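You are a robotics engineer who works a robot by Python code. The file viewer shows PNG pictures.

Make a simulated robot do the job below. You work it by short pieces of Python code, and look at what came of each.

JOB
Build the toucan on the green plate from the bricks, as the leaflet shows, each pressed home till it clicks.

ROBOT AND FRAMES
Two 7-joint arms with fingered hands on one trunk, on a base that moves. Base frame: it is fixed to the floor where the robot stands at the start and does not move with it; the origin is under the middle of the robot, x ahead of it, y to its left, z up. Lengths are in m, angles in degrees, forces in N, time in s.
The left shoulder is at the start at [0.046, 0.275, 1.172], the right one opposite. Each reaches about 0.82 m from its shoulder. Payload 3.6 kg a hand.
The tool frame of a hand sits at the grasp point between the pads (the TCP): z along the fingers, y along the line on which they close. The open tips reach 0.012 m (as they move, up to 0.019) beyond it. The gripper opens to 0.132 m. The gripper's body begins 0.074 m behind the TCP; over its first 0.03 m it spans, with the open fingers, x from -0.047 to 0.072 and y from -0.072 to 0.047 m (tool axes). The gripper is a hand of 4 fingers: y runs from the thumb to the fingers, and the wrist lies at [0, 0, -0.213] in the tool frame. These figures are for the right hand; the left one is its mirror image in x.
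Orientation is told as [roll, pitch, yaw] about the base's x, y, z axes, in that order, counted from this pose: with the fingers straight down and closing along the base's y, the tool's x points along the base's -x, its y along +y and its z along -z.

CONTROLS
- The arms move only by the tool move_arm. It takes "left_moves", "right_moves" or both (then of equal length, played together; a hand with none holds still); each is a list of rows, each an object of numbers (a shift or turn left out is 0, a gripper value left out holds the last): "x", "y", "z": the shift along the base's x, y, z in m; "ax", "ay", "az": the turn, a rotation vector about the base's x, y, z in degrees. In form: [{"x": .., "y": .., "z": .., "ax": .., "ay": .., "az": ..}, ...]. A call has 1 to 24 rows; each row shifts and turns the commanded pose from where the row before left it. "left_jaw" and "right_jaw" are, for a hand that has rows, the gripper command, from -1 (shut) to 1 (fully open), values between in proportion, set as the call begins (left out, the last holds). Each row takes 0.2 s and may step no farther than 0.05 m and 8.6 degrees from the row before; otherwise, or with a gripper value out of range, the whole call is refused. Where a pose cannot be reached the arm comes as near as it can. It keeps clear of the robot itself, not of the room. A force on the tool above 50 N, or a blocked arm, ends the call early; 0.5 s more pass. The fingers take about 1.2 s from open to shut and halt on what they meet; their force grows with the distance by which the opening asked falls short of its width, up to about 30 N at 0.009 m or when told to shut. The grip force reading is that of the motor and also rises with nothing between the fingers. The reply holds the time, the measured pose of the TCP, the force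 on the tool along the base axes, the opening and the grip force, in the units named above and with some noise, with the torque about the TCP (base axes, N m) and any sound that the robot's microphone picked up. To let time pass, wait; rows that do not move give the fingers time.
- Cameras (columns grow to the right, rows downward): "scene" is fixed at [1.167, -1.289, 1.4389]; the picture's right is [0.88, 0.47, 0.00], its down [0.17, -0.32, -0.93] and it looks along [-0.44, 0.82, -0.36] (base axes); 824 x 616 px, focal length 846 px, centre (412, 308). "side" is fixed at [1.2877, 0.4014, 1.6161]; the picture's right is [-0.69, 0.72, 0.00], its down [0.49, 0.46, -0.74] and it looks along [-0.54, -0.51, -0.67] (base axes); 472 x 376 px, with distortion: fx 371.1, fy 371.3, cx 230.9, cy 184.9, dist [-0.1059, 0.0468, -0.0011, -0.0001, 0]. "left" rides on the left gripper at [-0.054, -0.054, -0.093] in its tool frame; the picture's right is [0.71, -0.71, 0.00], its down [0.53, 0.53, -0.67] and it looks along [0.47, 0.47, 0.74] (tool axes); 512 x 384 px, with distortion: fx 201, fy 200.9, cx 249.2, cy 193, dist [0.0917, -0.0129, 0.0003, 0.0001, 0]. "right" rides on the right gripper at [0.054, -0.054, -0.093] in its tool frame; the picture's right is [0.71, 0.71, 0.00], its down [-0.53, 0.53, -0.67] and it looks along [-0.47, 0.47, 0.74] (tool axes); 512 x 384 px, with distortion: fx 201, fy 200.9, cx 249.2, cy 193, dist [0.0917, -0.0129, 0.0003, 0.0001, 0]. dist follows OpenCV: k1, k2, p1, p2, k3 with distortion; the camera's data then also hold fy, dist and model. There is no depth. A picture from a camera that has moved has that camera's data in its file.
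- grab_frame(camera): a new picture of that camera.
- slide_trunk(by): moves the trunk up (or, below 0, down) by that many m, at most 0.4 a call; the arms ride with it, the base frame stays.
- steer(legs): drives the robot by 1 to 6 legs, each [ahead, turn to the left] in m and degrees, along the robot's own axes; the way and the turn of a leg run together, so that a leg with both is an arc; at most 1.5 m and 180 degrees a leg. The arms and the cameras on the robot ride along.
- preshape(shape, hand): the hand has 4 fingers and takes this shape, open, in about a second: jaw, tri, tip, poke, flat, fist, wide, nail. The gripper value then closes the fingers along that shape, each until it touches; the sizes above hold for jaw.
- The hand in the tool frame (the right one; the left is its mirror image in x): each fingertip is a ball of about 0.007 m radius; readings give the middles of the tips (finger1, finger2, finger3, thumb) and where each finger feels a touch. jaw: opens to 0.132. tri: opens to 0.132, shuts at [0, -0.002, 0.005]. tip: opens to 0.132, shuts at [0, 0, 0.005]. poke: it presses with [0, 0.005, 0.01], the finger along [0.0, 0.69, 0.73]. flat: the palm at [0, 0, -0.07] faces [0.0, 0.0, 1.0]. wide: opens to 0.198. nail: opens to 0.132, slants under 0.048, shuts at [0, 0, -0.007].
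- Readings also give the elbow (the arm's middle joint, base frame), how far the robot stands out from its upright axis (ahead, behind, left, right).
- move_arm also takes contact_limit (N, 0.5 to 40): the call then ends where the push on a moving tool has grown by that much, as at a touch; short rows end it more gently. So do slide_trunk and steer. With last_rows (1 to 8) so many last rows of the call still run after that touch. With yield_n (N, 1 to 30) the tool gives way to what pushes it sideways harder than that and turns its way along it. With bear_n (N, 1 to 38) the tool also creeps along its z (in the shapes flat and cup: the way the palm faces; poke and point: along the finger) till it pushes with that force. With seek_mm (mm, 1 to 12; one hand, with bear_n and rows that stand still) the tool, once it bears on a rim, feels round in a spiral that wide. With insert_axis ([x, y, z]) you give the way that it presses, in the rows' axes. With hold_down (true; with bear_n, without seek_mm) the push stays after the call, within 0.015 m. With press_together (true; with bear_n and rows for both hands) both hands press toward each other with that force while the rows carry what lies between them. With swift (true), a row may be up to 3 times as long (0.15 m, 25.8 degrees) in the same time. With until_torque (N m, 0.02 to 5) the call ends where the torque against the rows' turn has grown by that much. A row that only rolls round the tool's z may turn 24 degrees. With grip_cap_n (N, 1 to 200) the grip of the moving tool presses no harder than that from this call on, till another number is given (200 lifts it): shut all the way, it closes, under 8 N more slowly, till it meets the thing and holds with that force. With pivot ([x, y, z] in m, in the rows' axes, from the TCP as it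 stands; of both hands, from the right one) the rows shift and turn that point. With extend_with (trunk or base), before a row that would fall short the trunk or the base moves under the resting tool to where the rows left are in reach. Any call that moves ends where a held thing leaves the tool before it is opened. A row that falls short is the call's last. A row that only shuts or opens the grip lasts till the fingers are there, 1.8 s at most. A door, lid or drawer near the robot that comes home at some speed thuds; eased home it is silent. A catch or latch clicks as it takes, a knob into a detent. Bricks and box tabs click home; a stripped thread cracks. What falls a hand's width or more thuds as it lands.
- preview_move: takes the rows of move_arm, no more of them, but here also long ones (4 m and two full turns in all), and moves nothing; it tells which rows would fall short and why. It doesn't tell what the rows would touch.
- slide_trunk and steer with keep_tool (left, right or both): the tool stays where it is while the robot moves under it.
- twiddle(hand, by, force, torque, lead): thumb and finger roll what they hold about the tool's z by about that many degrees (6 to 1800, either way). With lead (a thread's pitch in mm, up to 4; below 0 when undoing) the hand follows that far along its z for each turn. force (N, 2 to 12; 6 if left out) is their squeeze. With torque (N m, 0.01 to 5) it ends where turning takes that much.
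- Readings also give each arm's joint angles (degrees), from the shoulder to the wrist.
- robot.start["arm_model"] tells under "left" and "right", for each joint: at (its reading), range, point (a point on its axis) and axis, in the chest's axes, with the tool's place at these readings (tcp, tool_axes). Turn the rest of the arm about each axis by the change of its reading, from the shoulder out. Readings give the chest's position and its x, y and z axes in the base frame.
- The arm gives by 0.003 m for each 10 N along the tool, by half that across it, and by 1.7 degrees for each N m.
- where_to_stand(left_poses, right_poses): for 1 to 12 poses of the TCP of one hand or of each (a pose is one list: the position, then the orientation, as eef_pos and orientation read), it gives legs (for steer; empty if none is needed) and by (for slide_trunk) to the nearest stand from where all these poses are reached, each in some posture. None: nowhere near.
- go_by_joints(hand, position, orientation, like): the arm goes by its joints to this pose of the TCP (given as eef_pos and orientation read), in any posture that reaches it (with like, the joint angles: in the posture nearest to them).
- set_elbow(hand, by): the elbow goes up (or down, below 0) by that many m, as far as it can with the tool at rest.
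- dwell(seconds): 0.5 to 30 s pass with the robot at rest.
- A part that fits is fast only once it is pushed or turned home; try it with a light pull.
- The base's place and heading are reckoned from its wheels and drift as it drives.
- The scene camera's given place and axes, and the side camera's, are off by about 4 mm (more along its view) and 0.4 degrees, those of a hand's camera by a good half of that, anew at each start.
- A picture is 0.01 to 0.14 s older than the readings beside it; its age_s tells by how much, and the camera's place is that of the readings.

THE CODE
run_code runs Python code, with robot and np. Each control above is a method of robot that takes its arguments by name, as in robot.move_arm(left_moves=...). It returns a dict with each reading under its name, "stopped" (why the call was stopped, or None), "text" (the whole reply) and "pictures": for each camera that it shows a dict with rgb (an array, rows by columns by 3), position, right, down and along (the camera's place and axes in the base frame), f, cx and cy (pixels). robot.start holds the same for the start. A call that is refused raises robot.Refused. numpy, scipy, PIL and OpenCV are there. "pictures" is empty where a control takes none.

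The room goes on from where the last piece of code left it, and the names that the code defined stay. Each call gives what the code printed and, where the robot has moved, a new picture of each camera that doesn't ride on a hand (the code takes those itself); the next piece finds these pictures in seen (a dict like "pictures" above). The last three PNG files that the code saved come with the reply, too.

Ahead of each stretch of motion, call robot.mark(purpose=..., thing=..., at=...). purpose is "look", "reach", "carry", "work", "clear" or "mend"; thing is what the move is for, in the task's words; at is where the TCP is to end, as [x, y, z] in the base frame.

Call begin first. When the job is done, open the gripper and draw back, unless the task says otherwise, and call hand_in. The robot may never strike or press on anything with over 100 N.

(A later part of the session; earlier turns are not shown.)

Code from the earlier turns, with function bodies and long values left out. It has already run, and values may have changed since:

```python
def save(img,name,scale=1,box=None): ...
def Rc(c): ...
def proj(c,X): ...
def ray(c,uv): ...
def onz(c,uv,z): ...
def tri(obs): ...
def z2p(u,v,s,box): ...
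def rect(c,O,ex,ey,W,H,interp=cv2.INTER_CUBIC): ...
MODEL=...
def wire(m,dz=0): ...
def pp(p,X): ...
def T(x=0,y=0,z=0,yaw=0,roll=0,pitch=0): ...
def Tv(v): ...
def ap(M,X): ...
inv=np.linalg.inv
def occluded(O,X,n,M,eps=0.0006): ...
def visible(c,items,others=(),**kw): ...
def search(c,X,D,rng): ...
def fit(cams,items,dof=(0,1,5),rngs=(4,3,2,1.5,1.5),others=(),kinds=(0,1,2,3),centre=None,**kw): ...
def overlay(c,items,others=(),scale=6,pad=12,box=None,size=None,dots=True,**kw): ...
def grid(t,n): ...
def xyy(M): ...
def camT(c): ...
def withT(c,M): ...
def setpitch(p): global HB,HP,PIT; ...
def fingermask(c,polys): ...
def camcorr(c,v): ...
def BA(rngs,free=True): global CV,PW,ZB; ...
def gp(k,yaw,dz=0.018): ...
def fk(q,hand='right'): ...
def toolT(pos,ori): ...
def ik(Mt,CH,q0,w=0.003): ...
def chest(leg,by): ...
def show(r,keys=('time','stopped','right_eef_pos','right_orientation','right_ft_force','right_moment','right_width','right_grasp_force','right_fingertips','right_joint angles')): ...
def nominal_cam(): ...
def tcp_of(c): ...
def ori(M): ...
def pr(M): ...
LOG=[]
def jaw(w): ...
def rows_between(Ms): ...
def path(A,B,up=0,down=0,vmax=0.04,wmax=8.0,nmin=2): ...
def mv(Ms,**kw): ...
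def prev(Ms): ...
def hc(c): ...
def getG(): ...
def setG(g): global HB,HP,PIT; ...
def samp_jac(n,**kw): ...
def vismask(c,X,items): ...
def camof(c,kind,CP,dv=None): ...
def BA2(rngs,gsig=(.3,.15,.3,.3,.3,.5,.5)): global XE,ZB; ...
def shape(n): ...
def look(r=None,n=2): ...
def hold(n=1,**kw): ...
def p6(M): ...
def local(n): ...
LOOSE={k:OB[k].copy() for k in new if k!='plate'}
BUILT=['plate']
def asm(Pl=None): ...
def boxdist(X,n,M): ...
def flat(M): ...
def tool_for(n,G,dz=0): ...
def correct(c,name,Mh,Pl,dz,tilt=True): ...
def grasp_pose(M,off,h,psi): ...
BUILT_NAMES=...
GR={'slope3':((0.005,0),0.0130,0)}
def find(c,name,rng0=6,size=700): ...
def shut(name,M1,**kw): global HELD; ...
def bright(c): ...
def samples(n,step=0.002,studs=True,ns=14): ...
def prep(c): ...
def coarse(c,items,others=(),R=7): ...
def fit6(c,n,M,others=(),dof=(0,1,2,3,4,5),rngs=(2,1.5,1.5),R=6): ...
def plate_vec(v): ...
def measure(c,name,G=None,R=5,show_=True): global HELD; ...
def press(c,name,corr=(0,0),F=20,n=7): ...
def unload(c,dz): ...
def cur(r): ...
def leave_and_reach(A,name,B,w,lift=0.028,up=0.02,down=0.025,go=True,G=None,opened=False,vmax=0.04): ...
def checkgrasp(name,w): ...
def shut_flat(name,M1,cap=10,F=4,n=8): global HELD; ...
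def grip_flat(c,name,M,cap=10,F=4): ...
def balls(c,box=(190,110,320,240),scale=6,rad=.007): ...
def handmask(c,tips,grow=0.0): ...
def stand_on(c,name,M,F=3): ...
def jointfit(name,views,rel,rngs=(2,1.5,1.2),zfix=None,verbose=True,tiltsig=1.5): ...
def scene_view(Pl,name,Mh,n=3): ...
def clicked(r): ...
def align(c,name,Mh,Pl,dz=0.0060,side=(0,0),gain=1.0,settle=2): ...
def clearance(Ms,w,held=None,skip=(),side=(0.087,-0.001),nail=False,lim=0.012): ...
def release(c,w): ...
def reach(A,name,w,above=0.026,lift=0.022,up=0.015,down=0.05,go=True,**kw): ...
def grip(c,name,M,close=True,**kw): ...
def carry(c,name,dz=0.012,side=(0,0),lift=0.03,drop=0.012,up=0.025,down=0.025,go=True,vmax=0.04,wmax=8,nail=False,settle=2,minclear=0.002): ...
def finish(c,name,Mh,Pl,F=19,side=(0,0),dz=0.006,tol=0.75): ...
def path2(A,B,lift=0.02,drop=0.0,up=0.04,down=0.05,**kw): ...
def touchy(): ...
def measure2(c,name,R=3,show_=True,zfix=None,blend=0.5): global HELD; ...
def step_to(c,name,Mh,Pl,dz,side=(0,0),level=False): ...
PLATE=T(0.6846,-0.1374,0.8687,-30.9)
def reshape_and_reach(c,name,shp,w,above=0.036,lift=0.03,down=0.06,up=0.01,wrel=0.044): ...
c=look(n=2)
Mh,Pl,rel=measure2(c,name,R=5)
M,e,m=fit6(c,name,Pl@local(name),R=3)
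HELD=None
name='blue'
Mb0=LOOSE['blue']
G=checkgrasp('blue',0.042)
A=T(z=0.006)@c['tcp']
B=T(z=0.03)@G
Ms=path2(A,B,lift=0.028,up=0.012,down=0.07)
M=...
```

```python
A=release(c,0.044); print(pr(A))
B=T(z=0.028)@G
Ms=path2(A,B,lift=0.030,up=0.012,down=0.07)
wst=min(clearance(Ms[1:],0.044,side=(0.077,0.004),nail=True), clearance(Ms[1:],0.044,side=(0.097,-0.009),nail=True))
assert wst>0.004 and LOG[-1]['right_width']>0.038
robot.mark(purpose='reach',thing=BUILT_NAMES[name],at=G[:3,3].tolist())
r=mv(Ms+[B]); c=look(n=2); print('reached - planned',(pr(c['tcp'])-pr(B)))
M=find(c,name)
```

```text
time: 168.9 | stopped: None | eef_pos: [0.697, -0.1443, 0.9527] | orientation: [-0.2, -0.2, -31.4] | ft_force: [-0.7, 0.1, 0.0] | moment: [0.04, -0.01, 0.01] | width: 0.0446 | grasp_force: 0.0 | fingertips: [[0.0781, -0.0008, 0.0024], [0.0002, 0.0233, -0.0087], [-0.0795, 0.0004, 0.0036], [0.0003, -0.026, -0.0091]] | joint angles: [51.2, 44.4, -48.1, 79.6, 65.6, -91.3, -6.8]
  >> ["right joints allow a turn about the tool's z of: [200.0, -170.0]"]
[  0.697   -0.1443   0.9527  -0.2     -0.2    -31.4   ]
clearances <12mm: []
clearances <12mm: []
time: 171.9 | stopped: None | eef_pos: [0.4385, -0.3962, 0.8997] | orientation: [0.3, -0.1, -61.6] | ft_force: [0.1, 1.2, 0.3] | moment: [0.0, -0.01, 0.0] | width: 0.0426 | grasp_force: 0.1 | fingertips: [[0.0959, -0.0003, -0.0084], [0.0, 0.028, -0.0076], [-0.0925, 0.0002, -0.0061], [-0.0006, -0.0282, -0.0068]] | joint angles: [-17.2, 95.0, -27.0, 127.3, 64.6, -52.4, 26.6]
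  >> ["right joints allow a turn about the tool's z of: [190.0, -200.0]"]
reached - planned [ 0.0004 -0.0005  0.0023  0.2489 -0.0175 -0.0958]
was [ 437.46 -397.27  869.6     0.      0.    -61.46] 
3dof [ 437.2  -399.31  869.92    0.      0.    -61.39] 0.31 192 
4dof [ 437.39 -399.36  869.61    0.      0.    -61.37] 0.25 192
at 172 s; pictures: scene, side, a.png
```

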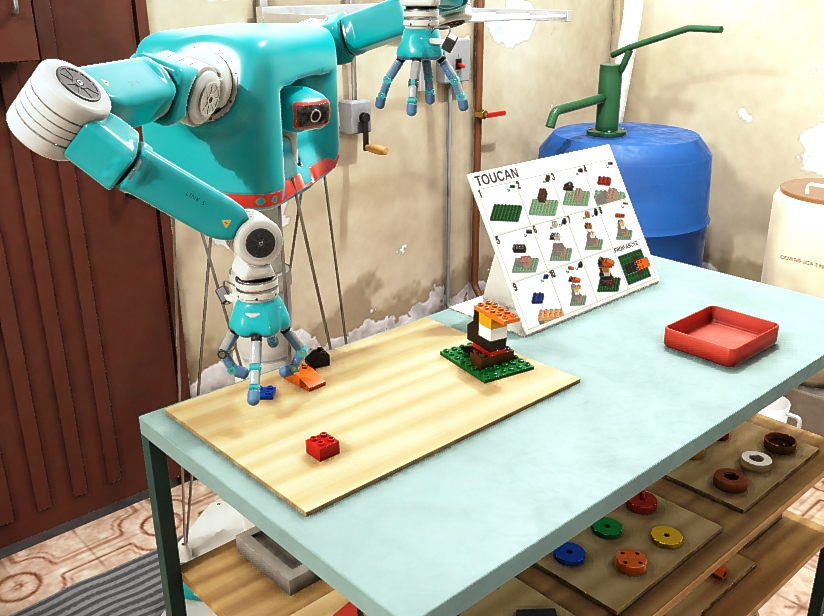

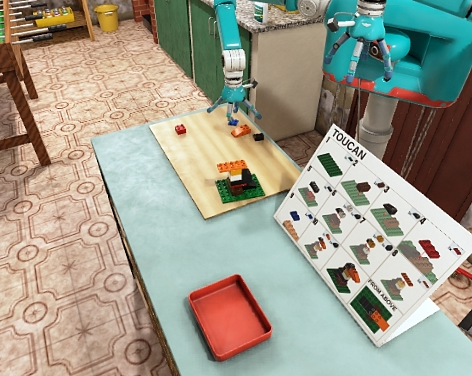

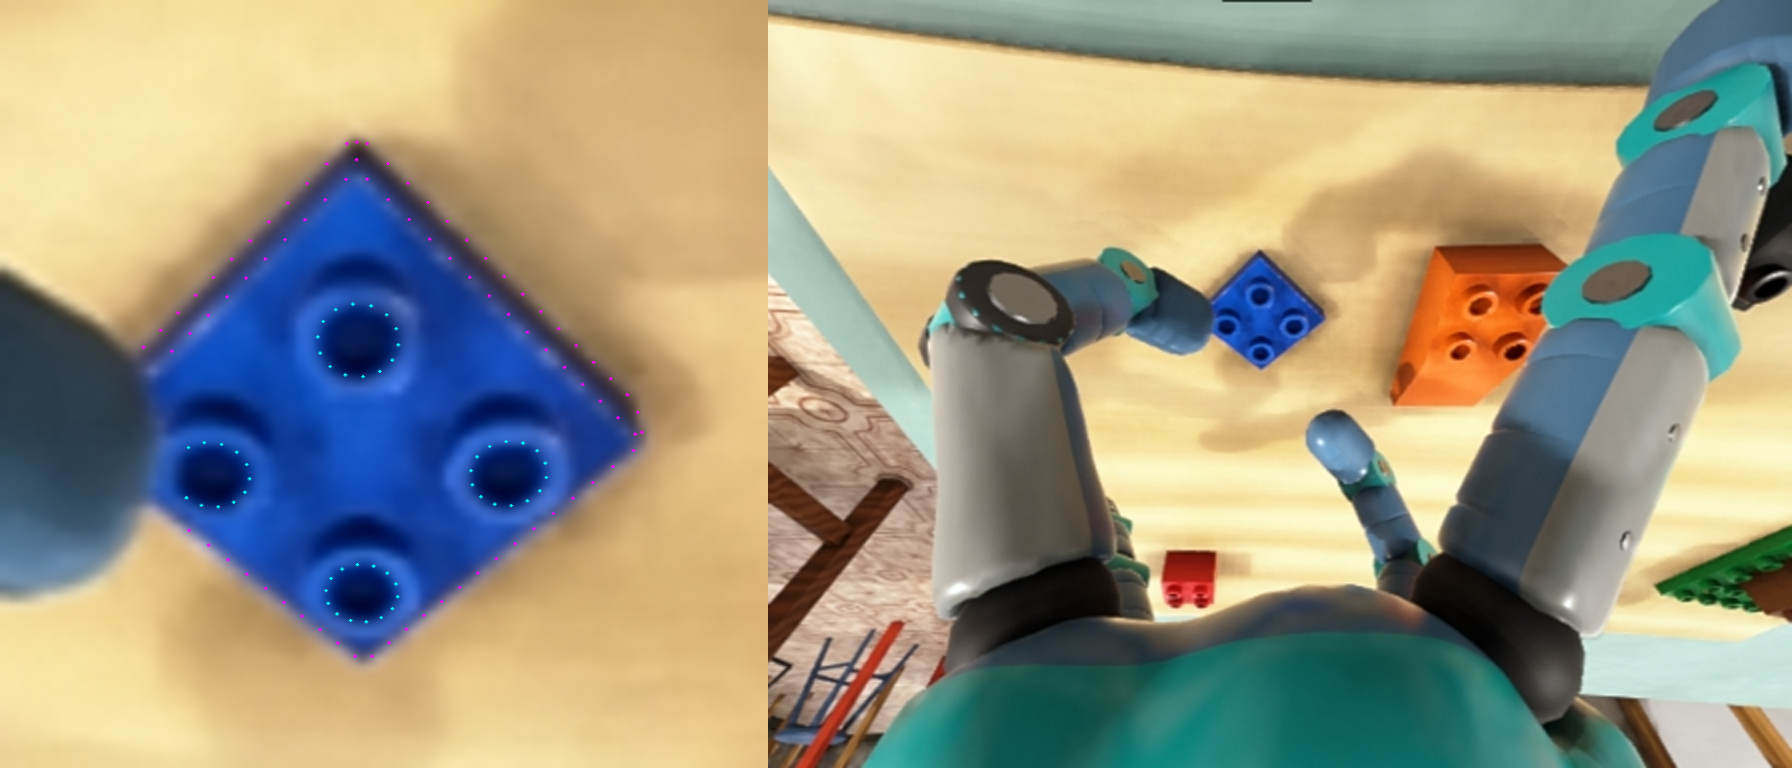

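```python
LOOSE[name]=M
cblue=c
Mk=find(c,'beak')
c,M1,rel,e=stand_on(c,name,M)
```

```text
was [ 465.99 -333.4   869.6     0.      0.    -16.97] 
3dof [ 466.34 -335.57  869.49    0.      0.    -16.96] 0.14 203 
4dof [ 466.31 -335.59  869.54    0.      0.    -16.95] 0.13 203
time: 172.9 | stopped: None | eef_pos: [0.4371, -0.3981, 0.87] | orientation: [0.2, -0.1, -61.6] | ft_force: [-0.2, -1.5, -0.4] | moment: [0.01, -0.02, -0.03] | width: 0.0426 | grasp_force: 0.1 | fingertips: [[0.0959, -0.0003, -0.0084], [0.0, 0.028, -0.0076], [-0.0925, 0.0002, -0.0061], [-0.0006, -0.0282, -0.0068]] | joint angles: [-15.4, 88.5, -30.2, 123.0, 60.5, -54.0, 24.6]
  >> ["right joints allow a turn about the tool's z of: [210.0, -200.0]"]
time: 174.0 | stopped: None | eef_pos: [0.4384, -0.3986, 0.8677] | orientation: [0.2, -0.1, -61.6] | ft_force: [-0.7, -0.5, 4.0] | moment: [-0.01, 0.04, 0.03] | width: 0.043 | grasp_force: 0.1 | fingertips: [[0.0959, -0.0003, -0.0084], [0.0, 0.028, -0.0076], [-0.093, 0.0001, -0.0079], [-0.0006, -0.0282, -0.0068]] | joint angles: [-15.1, 88.0, -30.4, 122.7, 60.3, -54.2, 24.5]
  >> ['right_mean force: [-0.33, 0.22, 1.61]', 'right_touch: [-, [-0.0006, 0.0237, -0.001], -, [-0.0005, -0.027, -0.0007]]', "right joints allow a turn about the tool's z of: [210.0, -200.0]"]
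tool vs wanted (tool axes) [-1.1  -0.15  2.78 -0.08 -0.05  0.25] 0.33 205
at 174 s; pictures: scene, side, a.png, b.png
```

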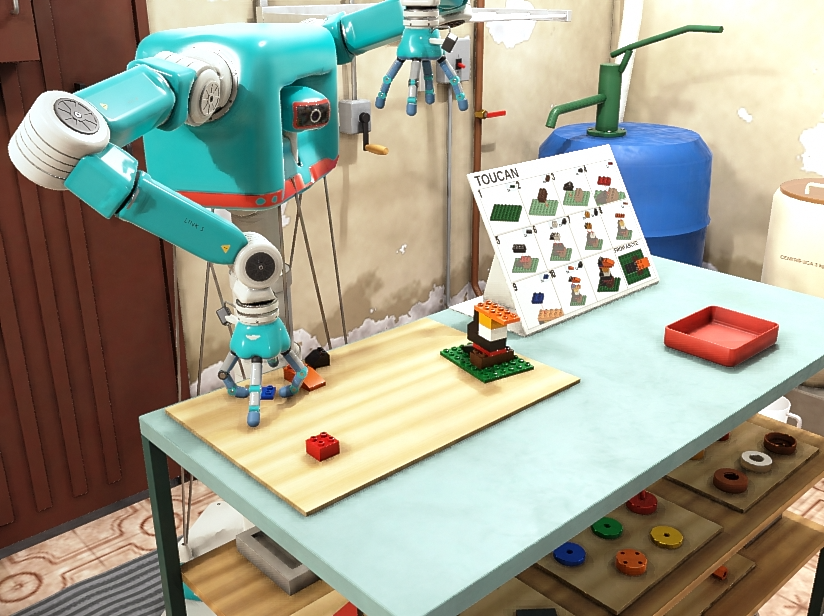

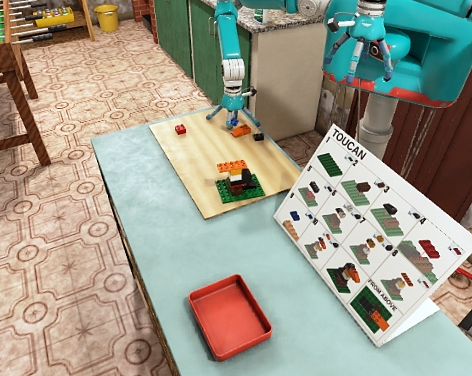

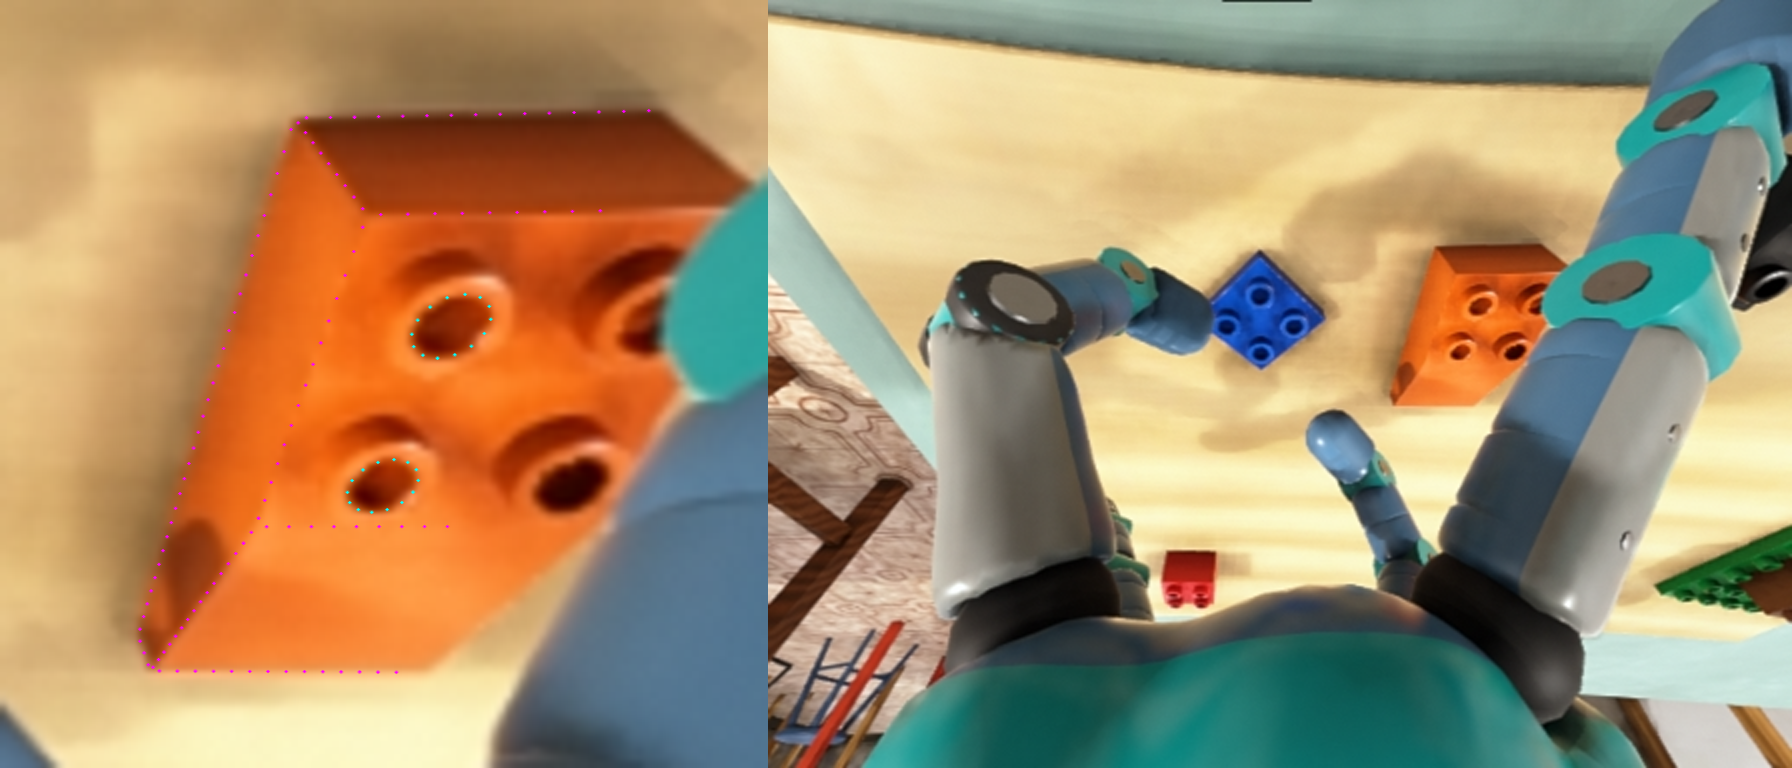

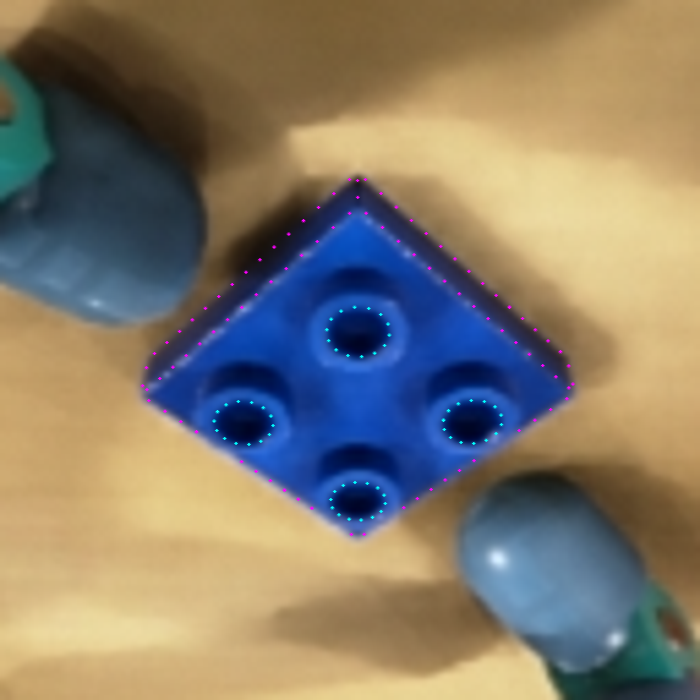

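```python
LOOSE['beak']=Mk
c,M2=shut_flat(name,M1,cap=7,F=3,n=7)
r=LOG[-1]
if 0.022<r['right_width']<0.034:
    seat=tool_for(name,HELD[1]); robot.mark(purpose='carry',thing=BUILT_NAMES[name],at=seat[:3,3].tolist())
    A=c['tcp']
    r=mv([A]+[T(z=h)@A for h in (0.006,0.014,0.022,0.030)])
    c=look(n=3)
    res=[]
    for yw in (-2,0,2):
        for dz in (0,-0.002):
            M0=c['tcp']@HELD[1]@T(z=dz,yaw=yw)
            M,e,m=fit6(c,name,M0,R=4); res.append((e,m,M)); print(yw,dz,p6(np.diag([-1,1,-1,1])@inv(c['tcp'])@M),round(e,3),m)
    res.sort(key=lambda t:t[0]); Mb=res[0][2]
    save(overlay(hc(c),[(name,Mb)],size=800,pad=25),'b.png')
```

```text
time: 175.7 | stopped: None | eef_pos: [0.4391, -0.3987, 0.8691] | orientation: [0.3, -0.3, -61.4] | ft_force: [-0.6, -0.3, 5.7] | moment: [-0.07, -0.05, -0.02] | width: 0.0284 | grasp_force: 7.2 | fingertips: [[0.0913, -0.0005, -0.005], [0.0003, 0.0195, -0.0081], [-0.0898, 0.0008, -0.0038], [0.0002, -0.0214, -0.0067]] | joint angles: [-15.4, 88.3, -30.3, 122.9, 60.0, -54.0, 24.8]
  >> ['right_mean force: [-0.21, -0.06, 3.54]', 'right_touch: [[0.0903, 0.0005, 0.0], [0.0002, 0.0153, -0.0055], [-0.0898, -0.0002, 0.0007], [-0.0006, -0.0161, -0.0053]]', "right joints allow a turn about the tool's z of: [210.0, -200.0]"]
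in hand [-1.13 -0.21  0.86 -0.39 -0.02  0.27] 0.28 156
time: 177.0 | stopped: None | eef_pos: [0.4376, -0.3974, 0.8954] | orientation: [0.2, 0.0, -61.5] | ft_force: [-1.1, 0.4, -0.3] | moment: [-0.01, 0.0, -0.02] | width: 0.0275 | grasp_force: 7.2 | fingertips: [[0.0766, -0.0005, 0.0041], [0.0007, 0.0194, -0.0069], [-0.0776, 0.0001, 0.0028], [-0.0001, -0.0198, -0.0076]] | joint angles: [-17.0, 94.1, -27.5, 126.7, 64.0, -52.7, 26.3]
  >> ['right_touch: [-, [-0.0006, 0.0155, -0.0016], -, [-0.0008, -0.0165, -0.0033]]', "right joints allow a turn about the tool's z of: [190.0, -200.0]"]
-2 0 [-1.05  0.05 -1.03 -4.79  0.59  0.19] 0.196 153
-2 -0.002 [-1.05  0.05 -1.03 -4.79  0.59  0.19] 0.196 153
0 0 [-1.05  0.05 -1.03 -4.79  0.59  0.19] 0.196 153
0 -0.002 [-1.05  0.05 -1.03 -4.79  0.59  0.19] 0.196 153
2 0 [-1.05  0.05 -1.03 -4.79  0.59  0.19] 0.196 153
2 -0.002 [-1.05  0.05 -1.03 -4.79  0.59  0.19] 0.196 153
at 177 s; pictures: scene, side, a.png, b.png
```

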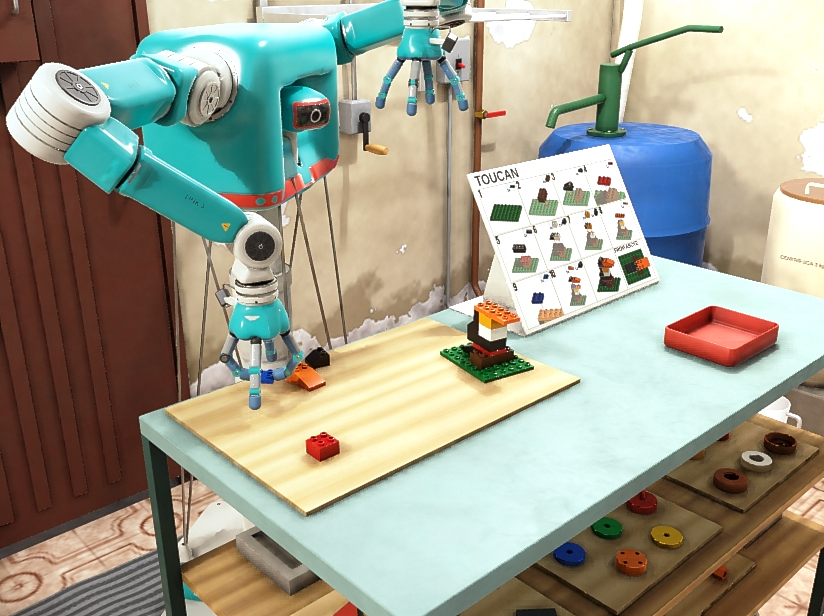

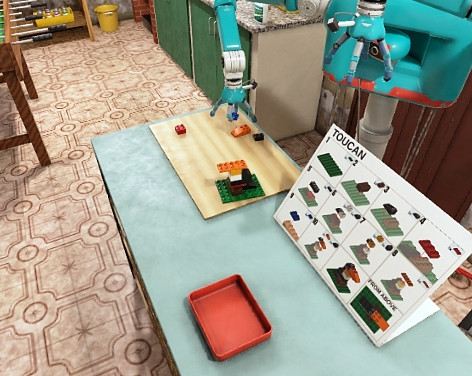

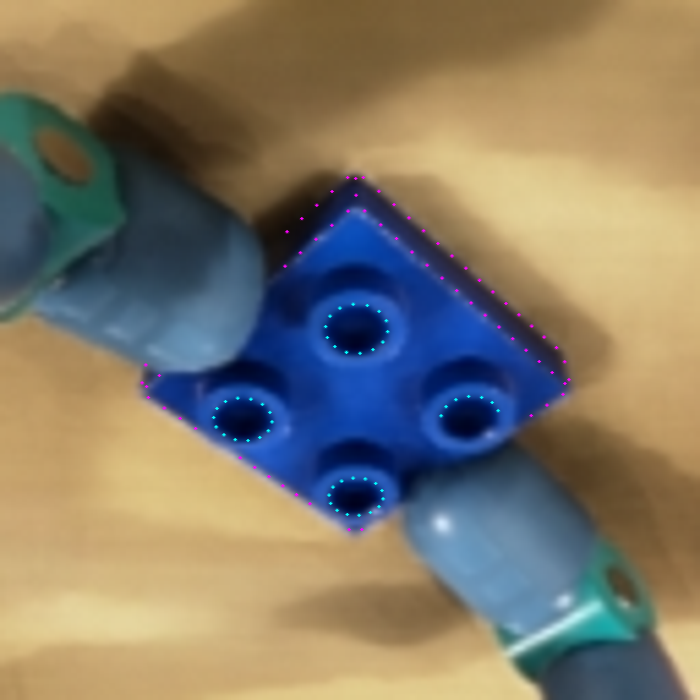

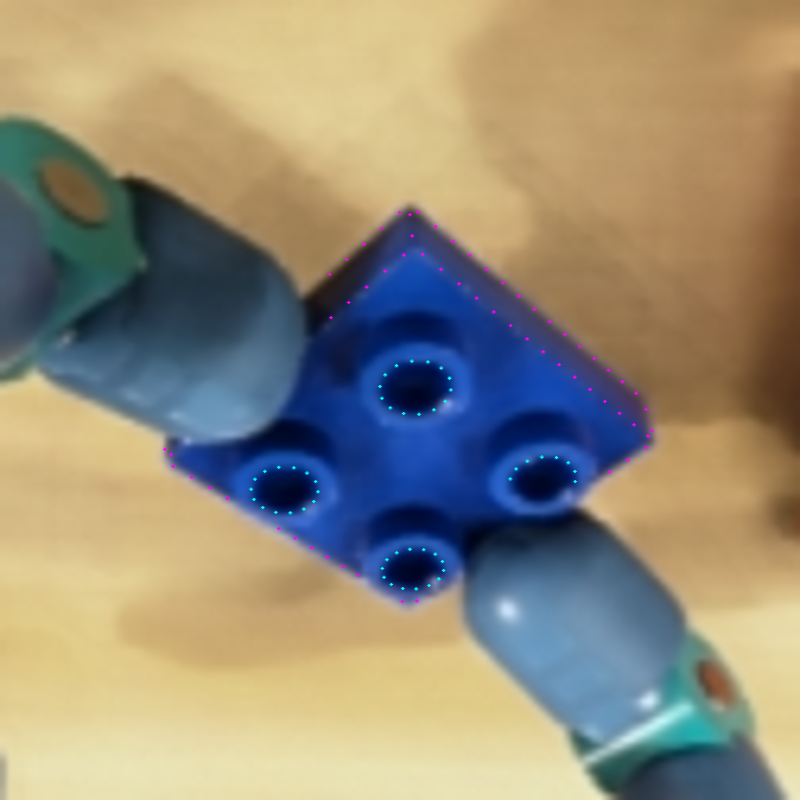

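```python
HELD=(name,inv(c['tcp'])@Mb)
carry(c,name,dz=0.012,lift=0,drop=0,up=0.10,down=0.05,vmax=0.035,nail=True,go=False)
```

```text
rows 13 [  0.6856  -0.1394   0.9777   0.       0.     -31.0506]
clearances <12mm: ['pinch-orangep 8.6', 'side-orangep 7.8', 'held-orangep 6.9']
every row is in reach
right fingertips at the last pose, as now bent (base frame): [[0.619, -0.102, 0.974], [0.696, -0.124, 0.985], [0.752, -0.181, 0.975], [0.675, -0.158, 0.985]]
at 177 s; pictures: scene, side
```

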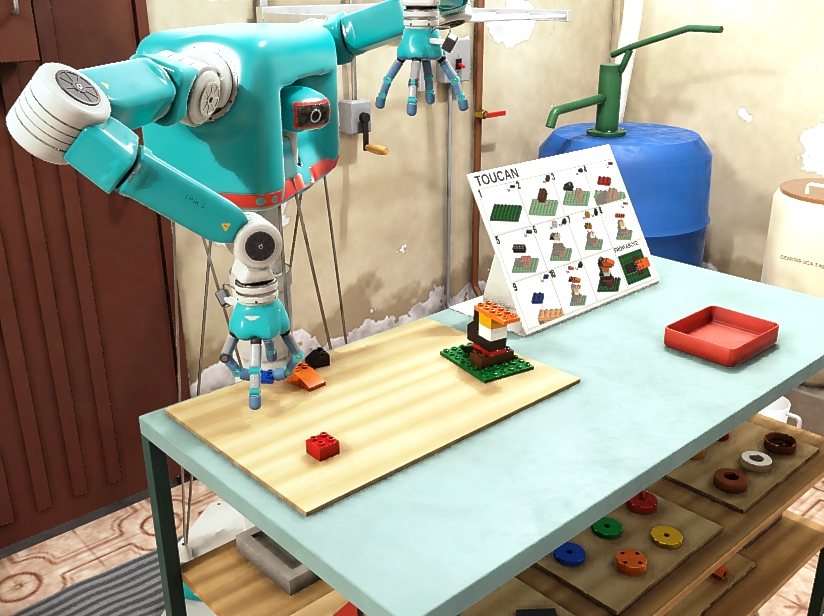

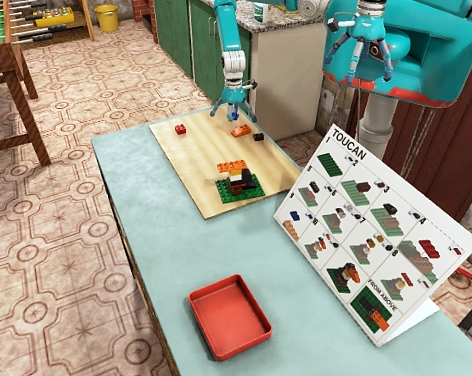

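```python
c=carry(c,name,dz=0.012,lift=0,drop=0,up=0.10,down=0.06,vmax=0.035,nail=True)
Mh,Pl,rel=measure2(c,name,R=3,blend=0)
```

```text
rows 13 [  0.6856  -0.1394   0.9777   0.       0.     -31.0506]
clearances <12mm: ['pinch-orangep 8.6', 'side-orangep 7.8', 'held-orangep 6.9']
time: 180.1 | stopped: None | eef_pos: [0.6852, -0.1408, 0.9794] | orientation: [-0.3, 0.0, -30.8] | ft_force: [-0.4, -0.4, 0.5] | moment: [0.03, 0.02, 0.02] | width: 0.027 | grasp_force: 7.2 | fingertips: [[0.0753, 0.0001, 0.0043], [0.0007, 0.0194, -0.0069], [-0.076, -0.0001, 0.0036], [-0.0001, -0.0198, -0.0076]] | joint angles: [51.8, 45.8, -46.4, 84.4, 66.9, -95.1, -4.3]
  >> ['right_mean force: [0.01, 0.15, -0.16]', 'right_touch: [-, [-0.0002, 0.0155, -0.0012], -, [0.0003, -0.0157, -0.0034]]', "right joints allow a turn about the tool's z of: [190.0, -170.0]"]
dof 4 plate [ 685.24 -138.42  869.14    0.      0.    -30.96] 0.41 1343 | held vs seat [ 1.13 -1.39 13.01 -4.34  0.09 -0.2 ]
dof 6 plate [ 685.22 -138.53  868.95   -0.22    0.01  -31.01] 0.37 1339 | held vs seat [ 1.07 -1.72 13.2  -4.12  0.08 -0.15]
held in hand [-1.26 -0.5  -1.13 -3.94  0.05 -0.35] 0.25 150
joint 1 zfix None [ 1.25 -1.44 12.95 -3.25 -0.23  0.13] inset [0.03] cost 529.8
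joint 2 zfix None [ 1.76 -0.92 12.15 -2.99 -0.35  0.18] inset [-0.04  0.09] cost 747.1
in hand (joint) [-0.66  0.26 -2.13 -2.78 -0.43 -0.01] plate in scene [ 682.29 -135.6   868.42   -0.11    0.11  -31.07]
at 180 s; pictures: scene, side, a.png
```

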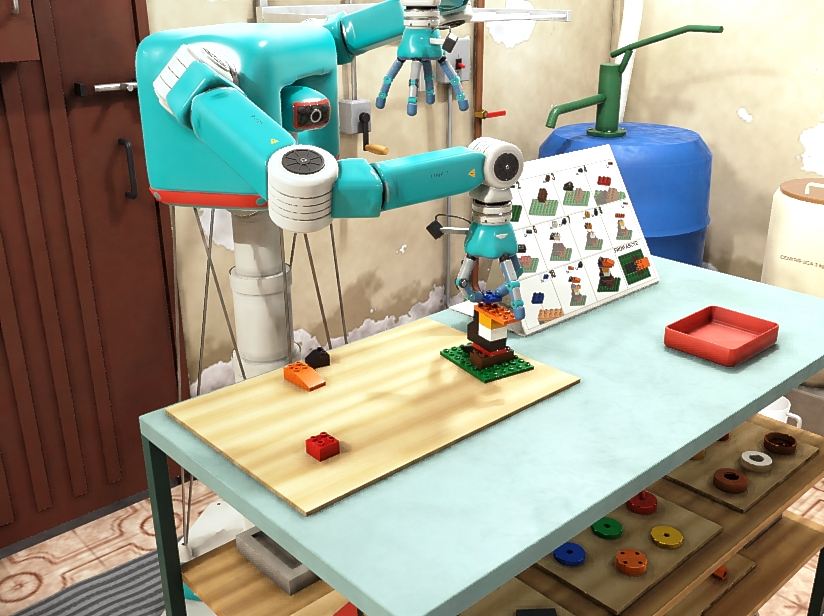

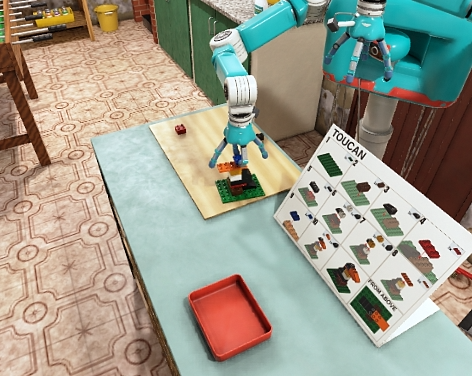

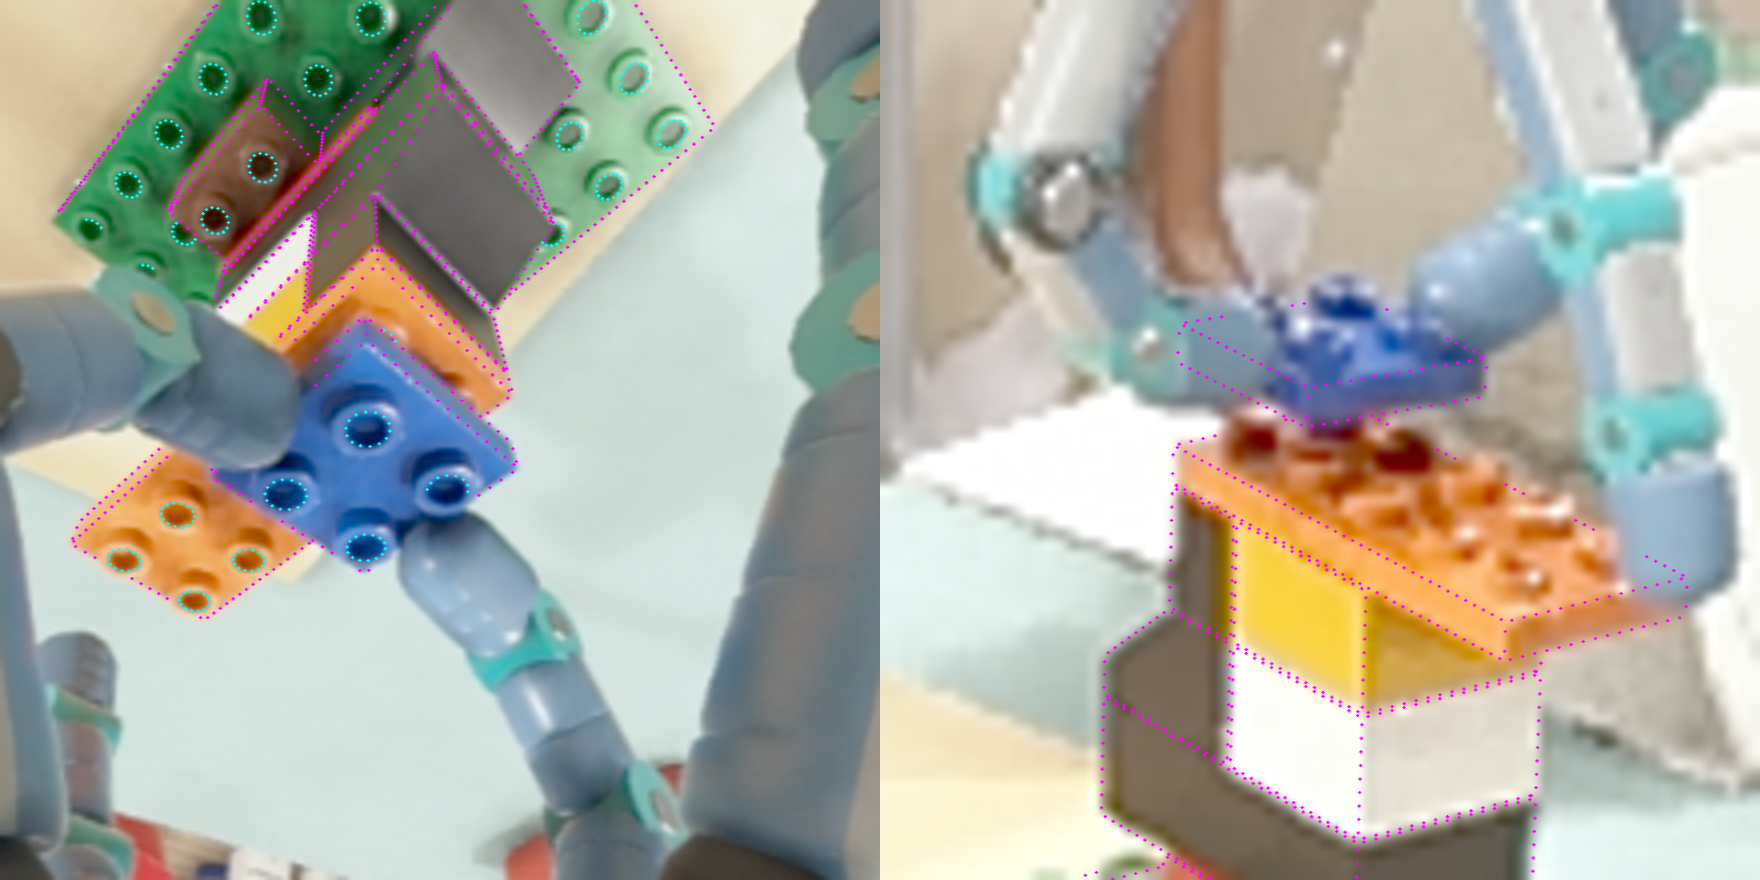

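```python
A=c['tcp']; B=T(*plate_vec([-0.0014,0.0010,-0.0056]))@A
r=mv(path(A,B,down=0.0034,nmin=3)+[B]*2); c=look(n=3); Mh,Pl,rel=measure2(c,name,R=2,blend=0)
```

```text
time: 181.2 | stopped: None | eef_pos: [0.6857, -0.1397, 0.9718] | orientation: [-0.3, 0.0, -30.9] | ft_force: [0.3, -0.8, 0.4] | moment: [-0.01, -0.01, 0.03] | width: 0.027 | grasp_force: 7.2 | fingertips: [[0.0753, 0.0001, 0.0043], [0.0007, 0.0194, -0.0069], [-0.076, -0.0001, 0.0036], [-0.0001, -0.0198, -0.0076]] | joint angles: [51.3, 45.4, -46.7, 84.1, 66.4, -94.4, -4.4]
  >> ['right_mean force: [0.01, 0.21, 0.33]', 'right_touch: [-, [0.0003, 0.0149, -0.001], -, [-0.0002, -0.0162, -0.0031]]', "right joints allow a turn about the tool's z of: [190.0, -170.0]"]
dof 4 plate [ 684.58 -137.7   867.93    0.      0.    -30.97] 0.39 1328 | held vs seat [ 0.56 -1.79  6.35 -4.61 -0.51 -0.58]
dof 6 plate [ 684.55 -137.76  867.79   -0.15    0.06  -31.01] 0.39 1334 | held vs seat [ 0.45 -2.    6.49 -4.46 -0.57 -0.54]
held in hand [-1.27 -0.84 -0.71 -4.33 -0.56 -0.64] 0.26 153
joint 1 zfix None [ 0.95 -1.3   5.55 -3.36 -0.78 -0.12] inset [-0.08] cost 524.7
joint 2 zfix None [ 1.55 -0.59  4.55 -2.56 -0.85  0.21] inset [-0.18  0.02] cost 767.7
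in hand (joint) [-0.23  0.57 -2.63 -2.42 -0.88  0.1 ] plate in scene [ 682.4  -135.88  868.55   -0.09    0.1   -31.03]
at 181 s; pictures: scene, side, a.png
```

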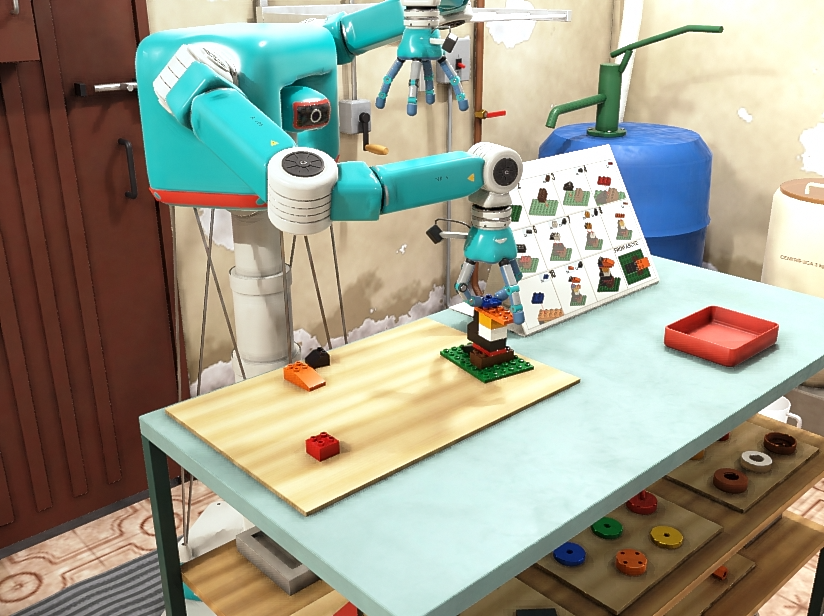

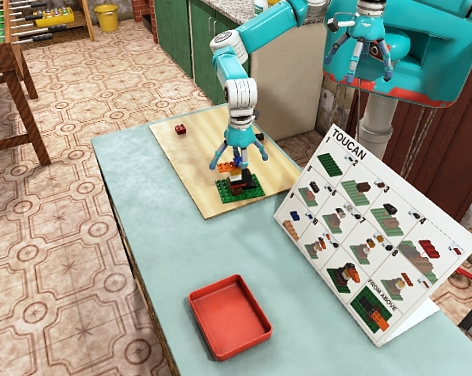

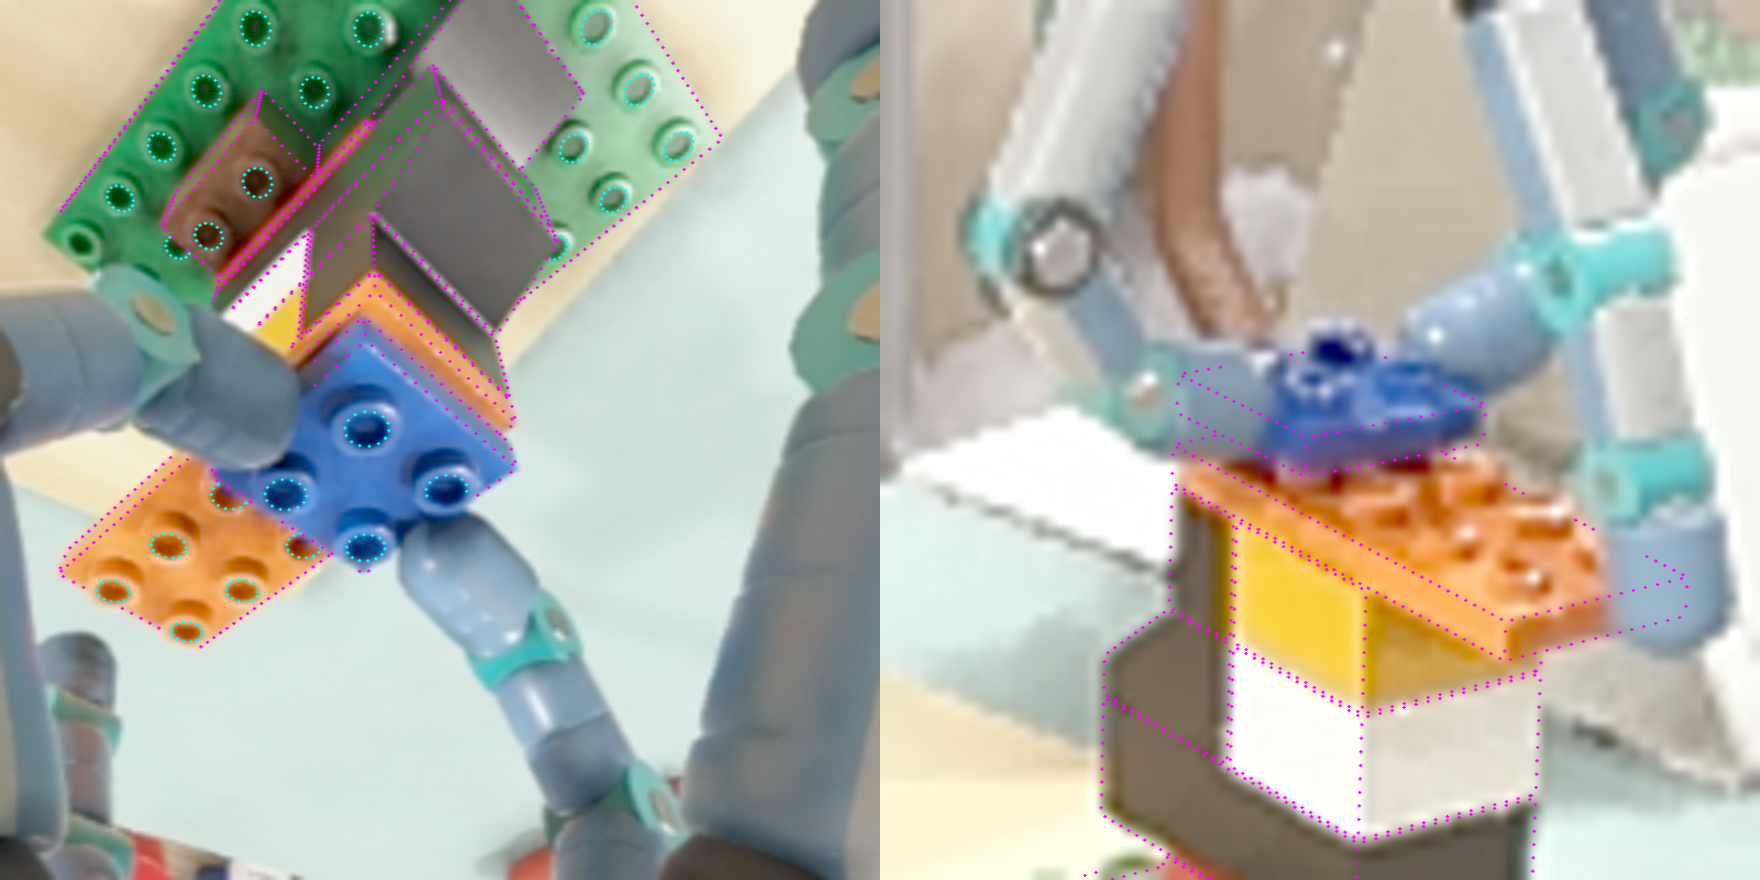

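```python
A=c['tcp']; B=T(*plate_vec([-0.0010,0.0010,0.0003]))@A
r=mv([A,B,B,B]); c=look(n=3); Mh,Pl,rel=measure2(c,name,R=2,blend=0)
```

```text
time: 182.1 | stopped: None | eef_pos: [0.685, -0.1388, 0.9727] | orientation: [-0.3, 0.0, -30.9] | ft_force: [1.1, -0.8, -0.2] | moment: [-0.03, 0.0, 0.02] | width: 0.0264 | grasp_force: 6.9 | fingertips: [[0.0753, 0.0001, 0.0043], [0.0006, 0.0189, -0.008], [-0.076, -0.0001, 0.0036], [-0.0002, -0.0212, -0.0062]] | joint angles: [51.3, 45.4, -46.7, 84.2, 66.4, -94.5, -4.2]
  >> ['right_mean force: [0.11, -0.05, 0.28]', 'right_touch: [-, [-0.0006, 0.015, -0.0002], -, [-0.0005, -0.017, -0.001]]', "right joints allow a turn about the tool's z of: [190.0, -170.0]"]
dof 4 plate [ 684.96 -138.36  868.31    0.      0.    -30.96] 0.38 1337 | held vs seat [-0.1  -1.07  4.68  1.9  -0.12 -0.25]
dof 6 plate [ 684.95 -138.44  868.18   -0.15    0.02  -31.01] 0.37 1346 | held vs seat [-0.16 -1.26  4.8   2.05 -0.14 -0.2 ]
held in hand [-0.86 -0.65 -2.42  2.2  -0.13 -0.31] 0.34 163
joint 1 zfix None [-0.27 -1.44  5.02  1.77 -0.08 -0.31] inset [0.01] cost 493.3
joint 2 zfix None [ 0.25 -0.83  4.11  2.23 -0.04 -0.06] inset [-0.07  0.1 ] cost 771.3
in hand (joint) [-0.5  -0.25 -3.08  2.41 -0.06 -0.16] plate in scene [ 682.45 -136.09  868.66   -0.09    0.09  -31.07]
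at 182 s; pictures: scene, side, a.png
```

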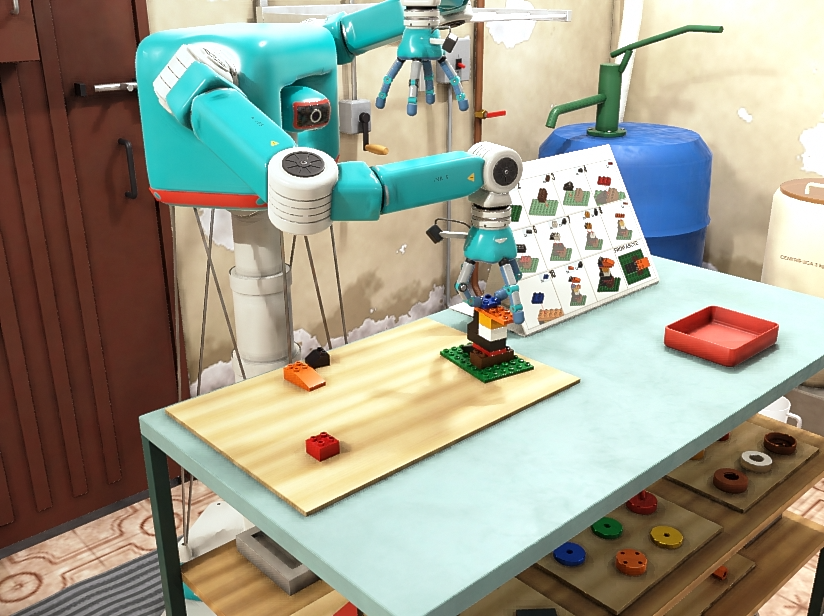

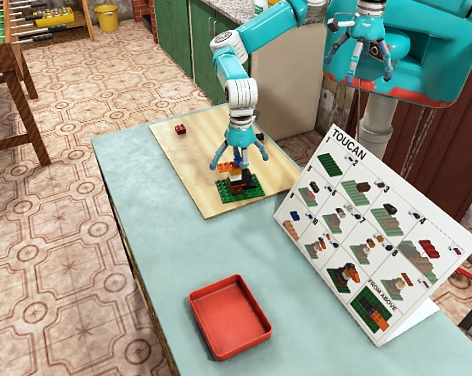

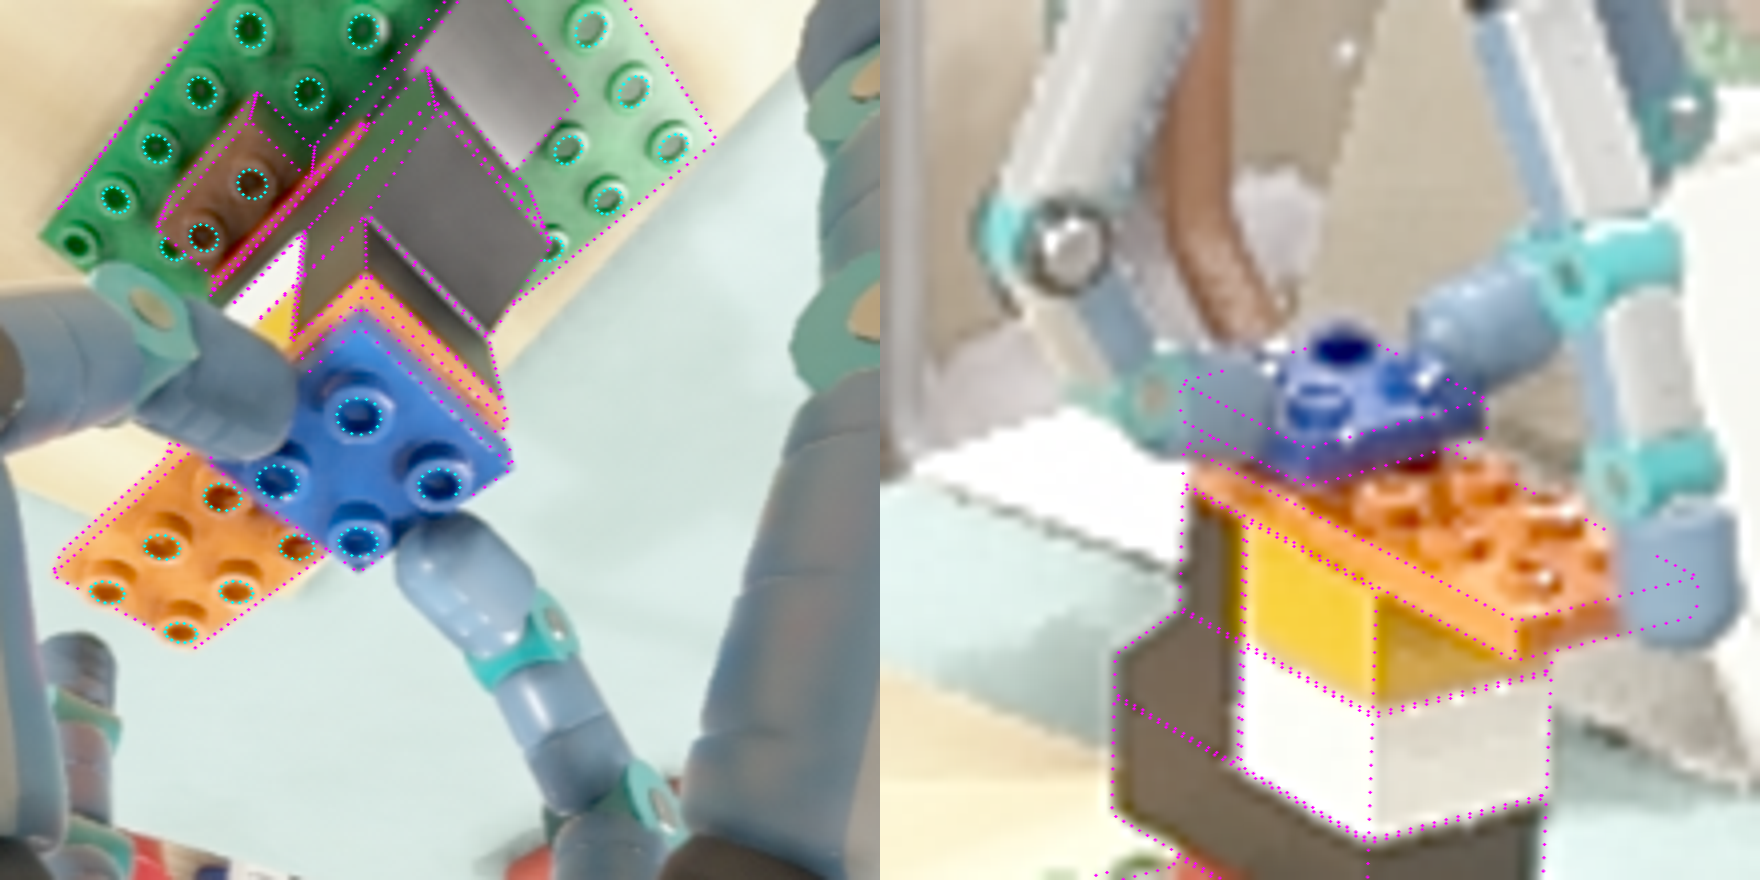

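```python
A=c['tcp']; B=T(*plate_vec([0.0,0.0010,0.0003]))@A
r=mv([A,B,B,B]); c=look(n=3); Mh,Pl,rel=measure2(c,name,R=2,blend=0)
```

```text
time: 182.8 | stopped: None | eef_pos: [0.685, -0.1376, 0.9724] | orientation: [-0.3, 0.0, -30.9] | ft_force: [-0.7, -0.1, 0.0] | moment: [-0.03, 0.0, 0.03] | width: 0.0257 | grasp_force: 6.6 | fingertips: [[0.0753, 0.0001, 0.0043], [0.0001, 0.0185, -0.0072], [-0.076, -0.0001, 0.0036], [-0.0002, -0.0212, -0.0062]] | joint angles: [51.5, 45.2, -46.7, 84.1, 66.4, -94.6, -4.2]
  >> ['right_mean force: [0.14, 0.4, 0.25]', 'right_touch: [-, [0.0001, 0.0151, -0.0012], -, [-0.0011, -0.0173, -0.0002]]', "right joints allow a turn about the tool's z of: [190.0, -170.0]"]
dof 4 plate [ 684.85 -137.79  868.3     0.      0.    -31.01] 0.39 1359 | held vs seat [ 0.08  0.35  5.51  0.84 -1.02 -0.03]
dof 6 plate [ 684.83 -137.82  868.19   -0.1     0.07  -31.03] 0.38 1358 | held vs seat [-0.03  0.2   5.63  0.94 -1.09 -0.01]
held in hand [-0.91 -0.72 -2.79  1.12 -1.06 -0.22] 0.37 165
joint 1 zfix None [ 0.03  0.25  5.46  0.81 -0.95 -0.09] inset [-0.04] cost 518.2
joint 2 zfix None [ 0.63  0.89  4.45  1.16 -0.78  0.09] inset [-0.16  0.09] cost 752.7
in hand (joint) [-0.32 -0.06 -3.93  1.36 -0.79 -0.11] plate in scene [ 681.59 -135.6   868.29   -0.09    0.09  -31.24]
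at 183 s; pictures: scene, side, a.png
```

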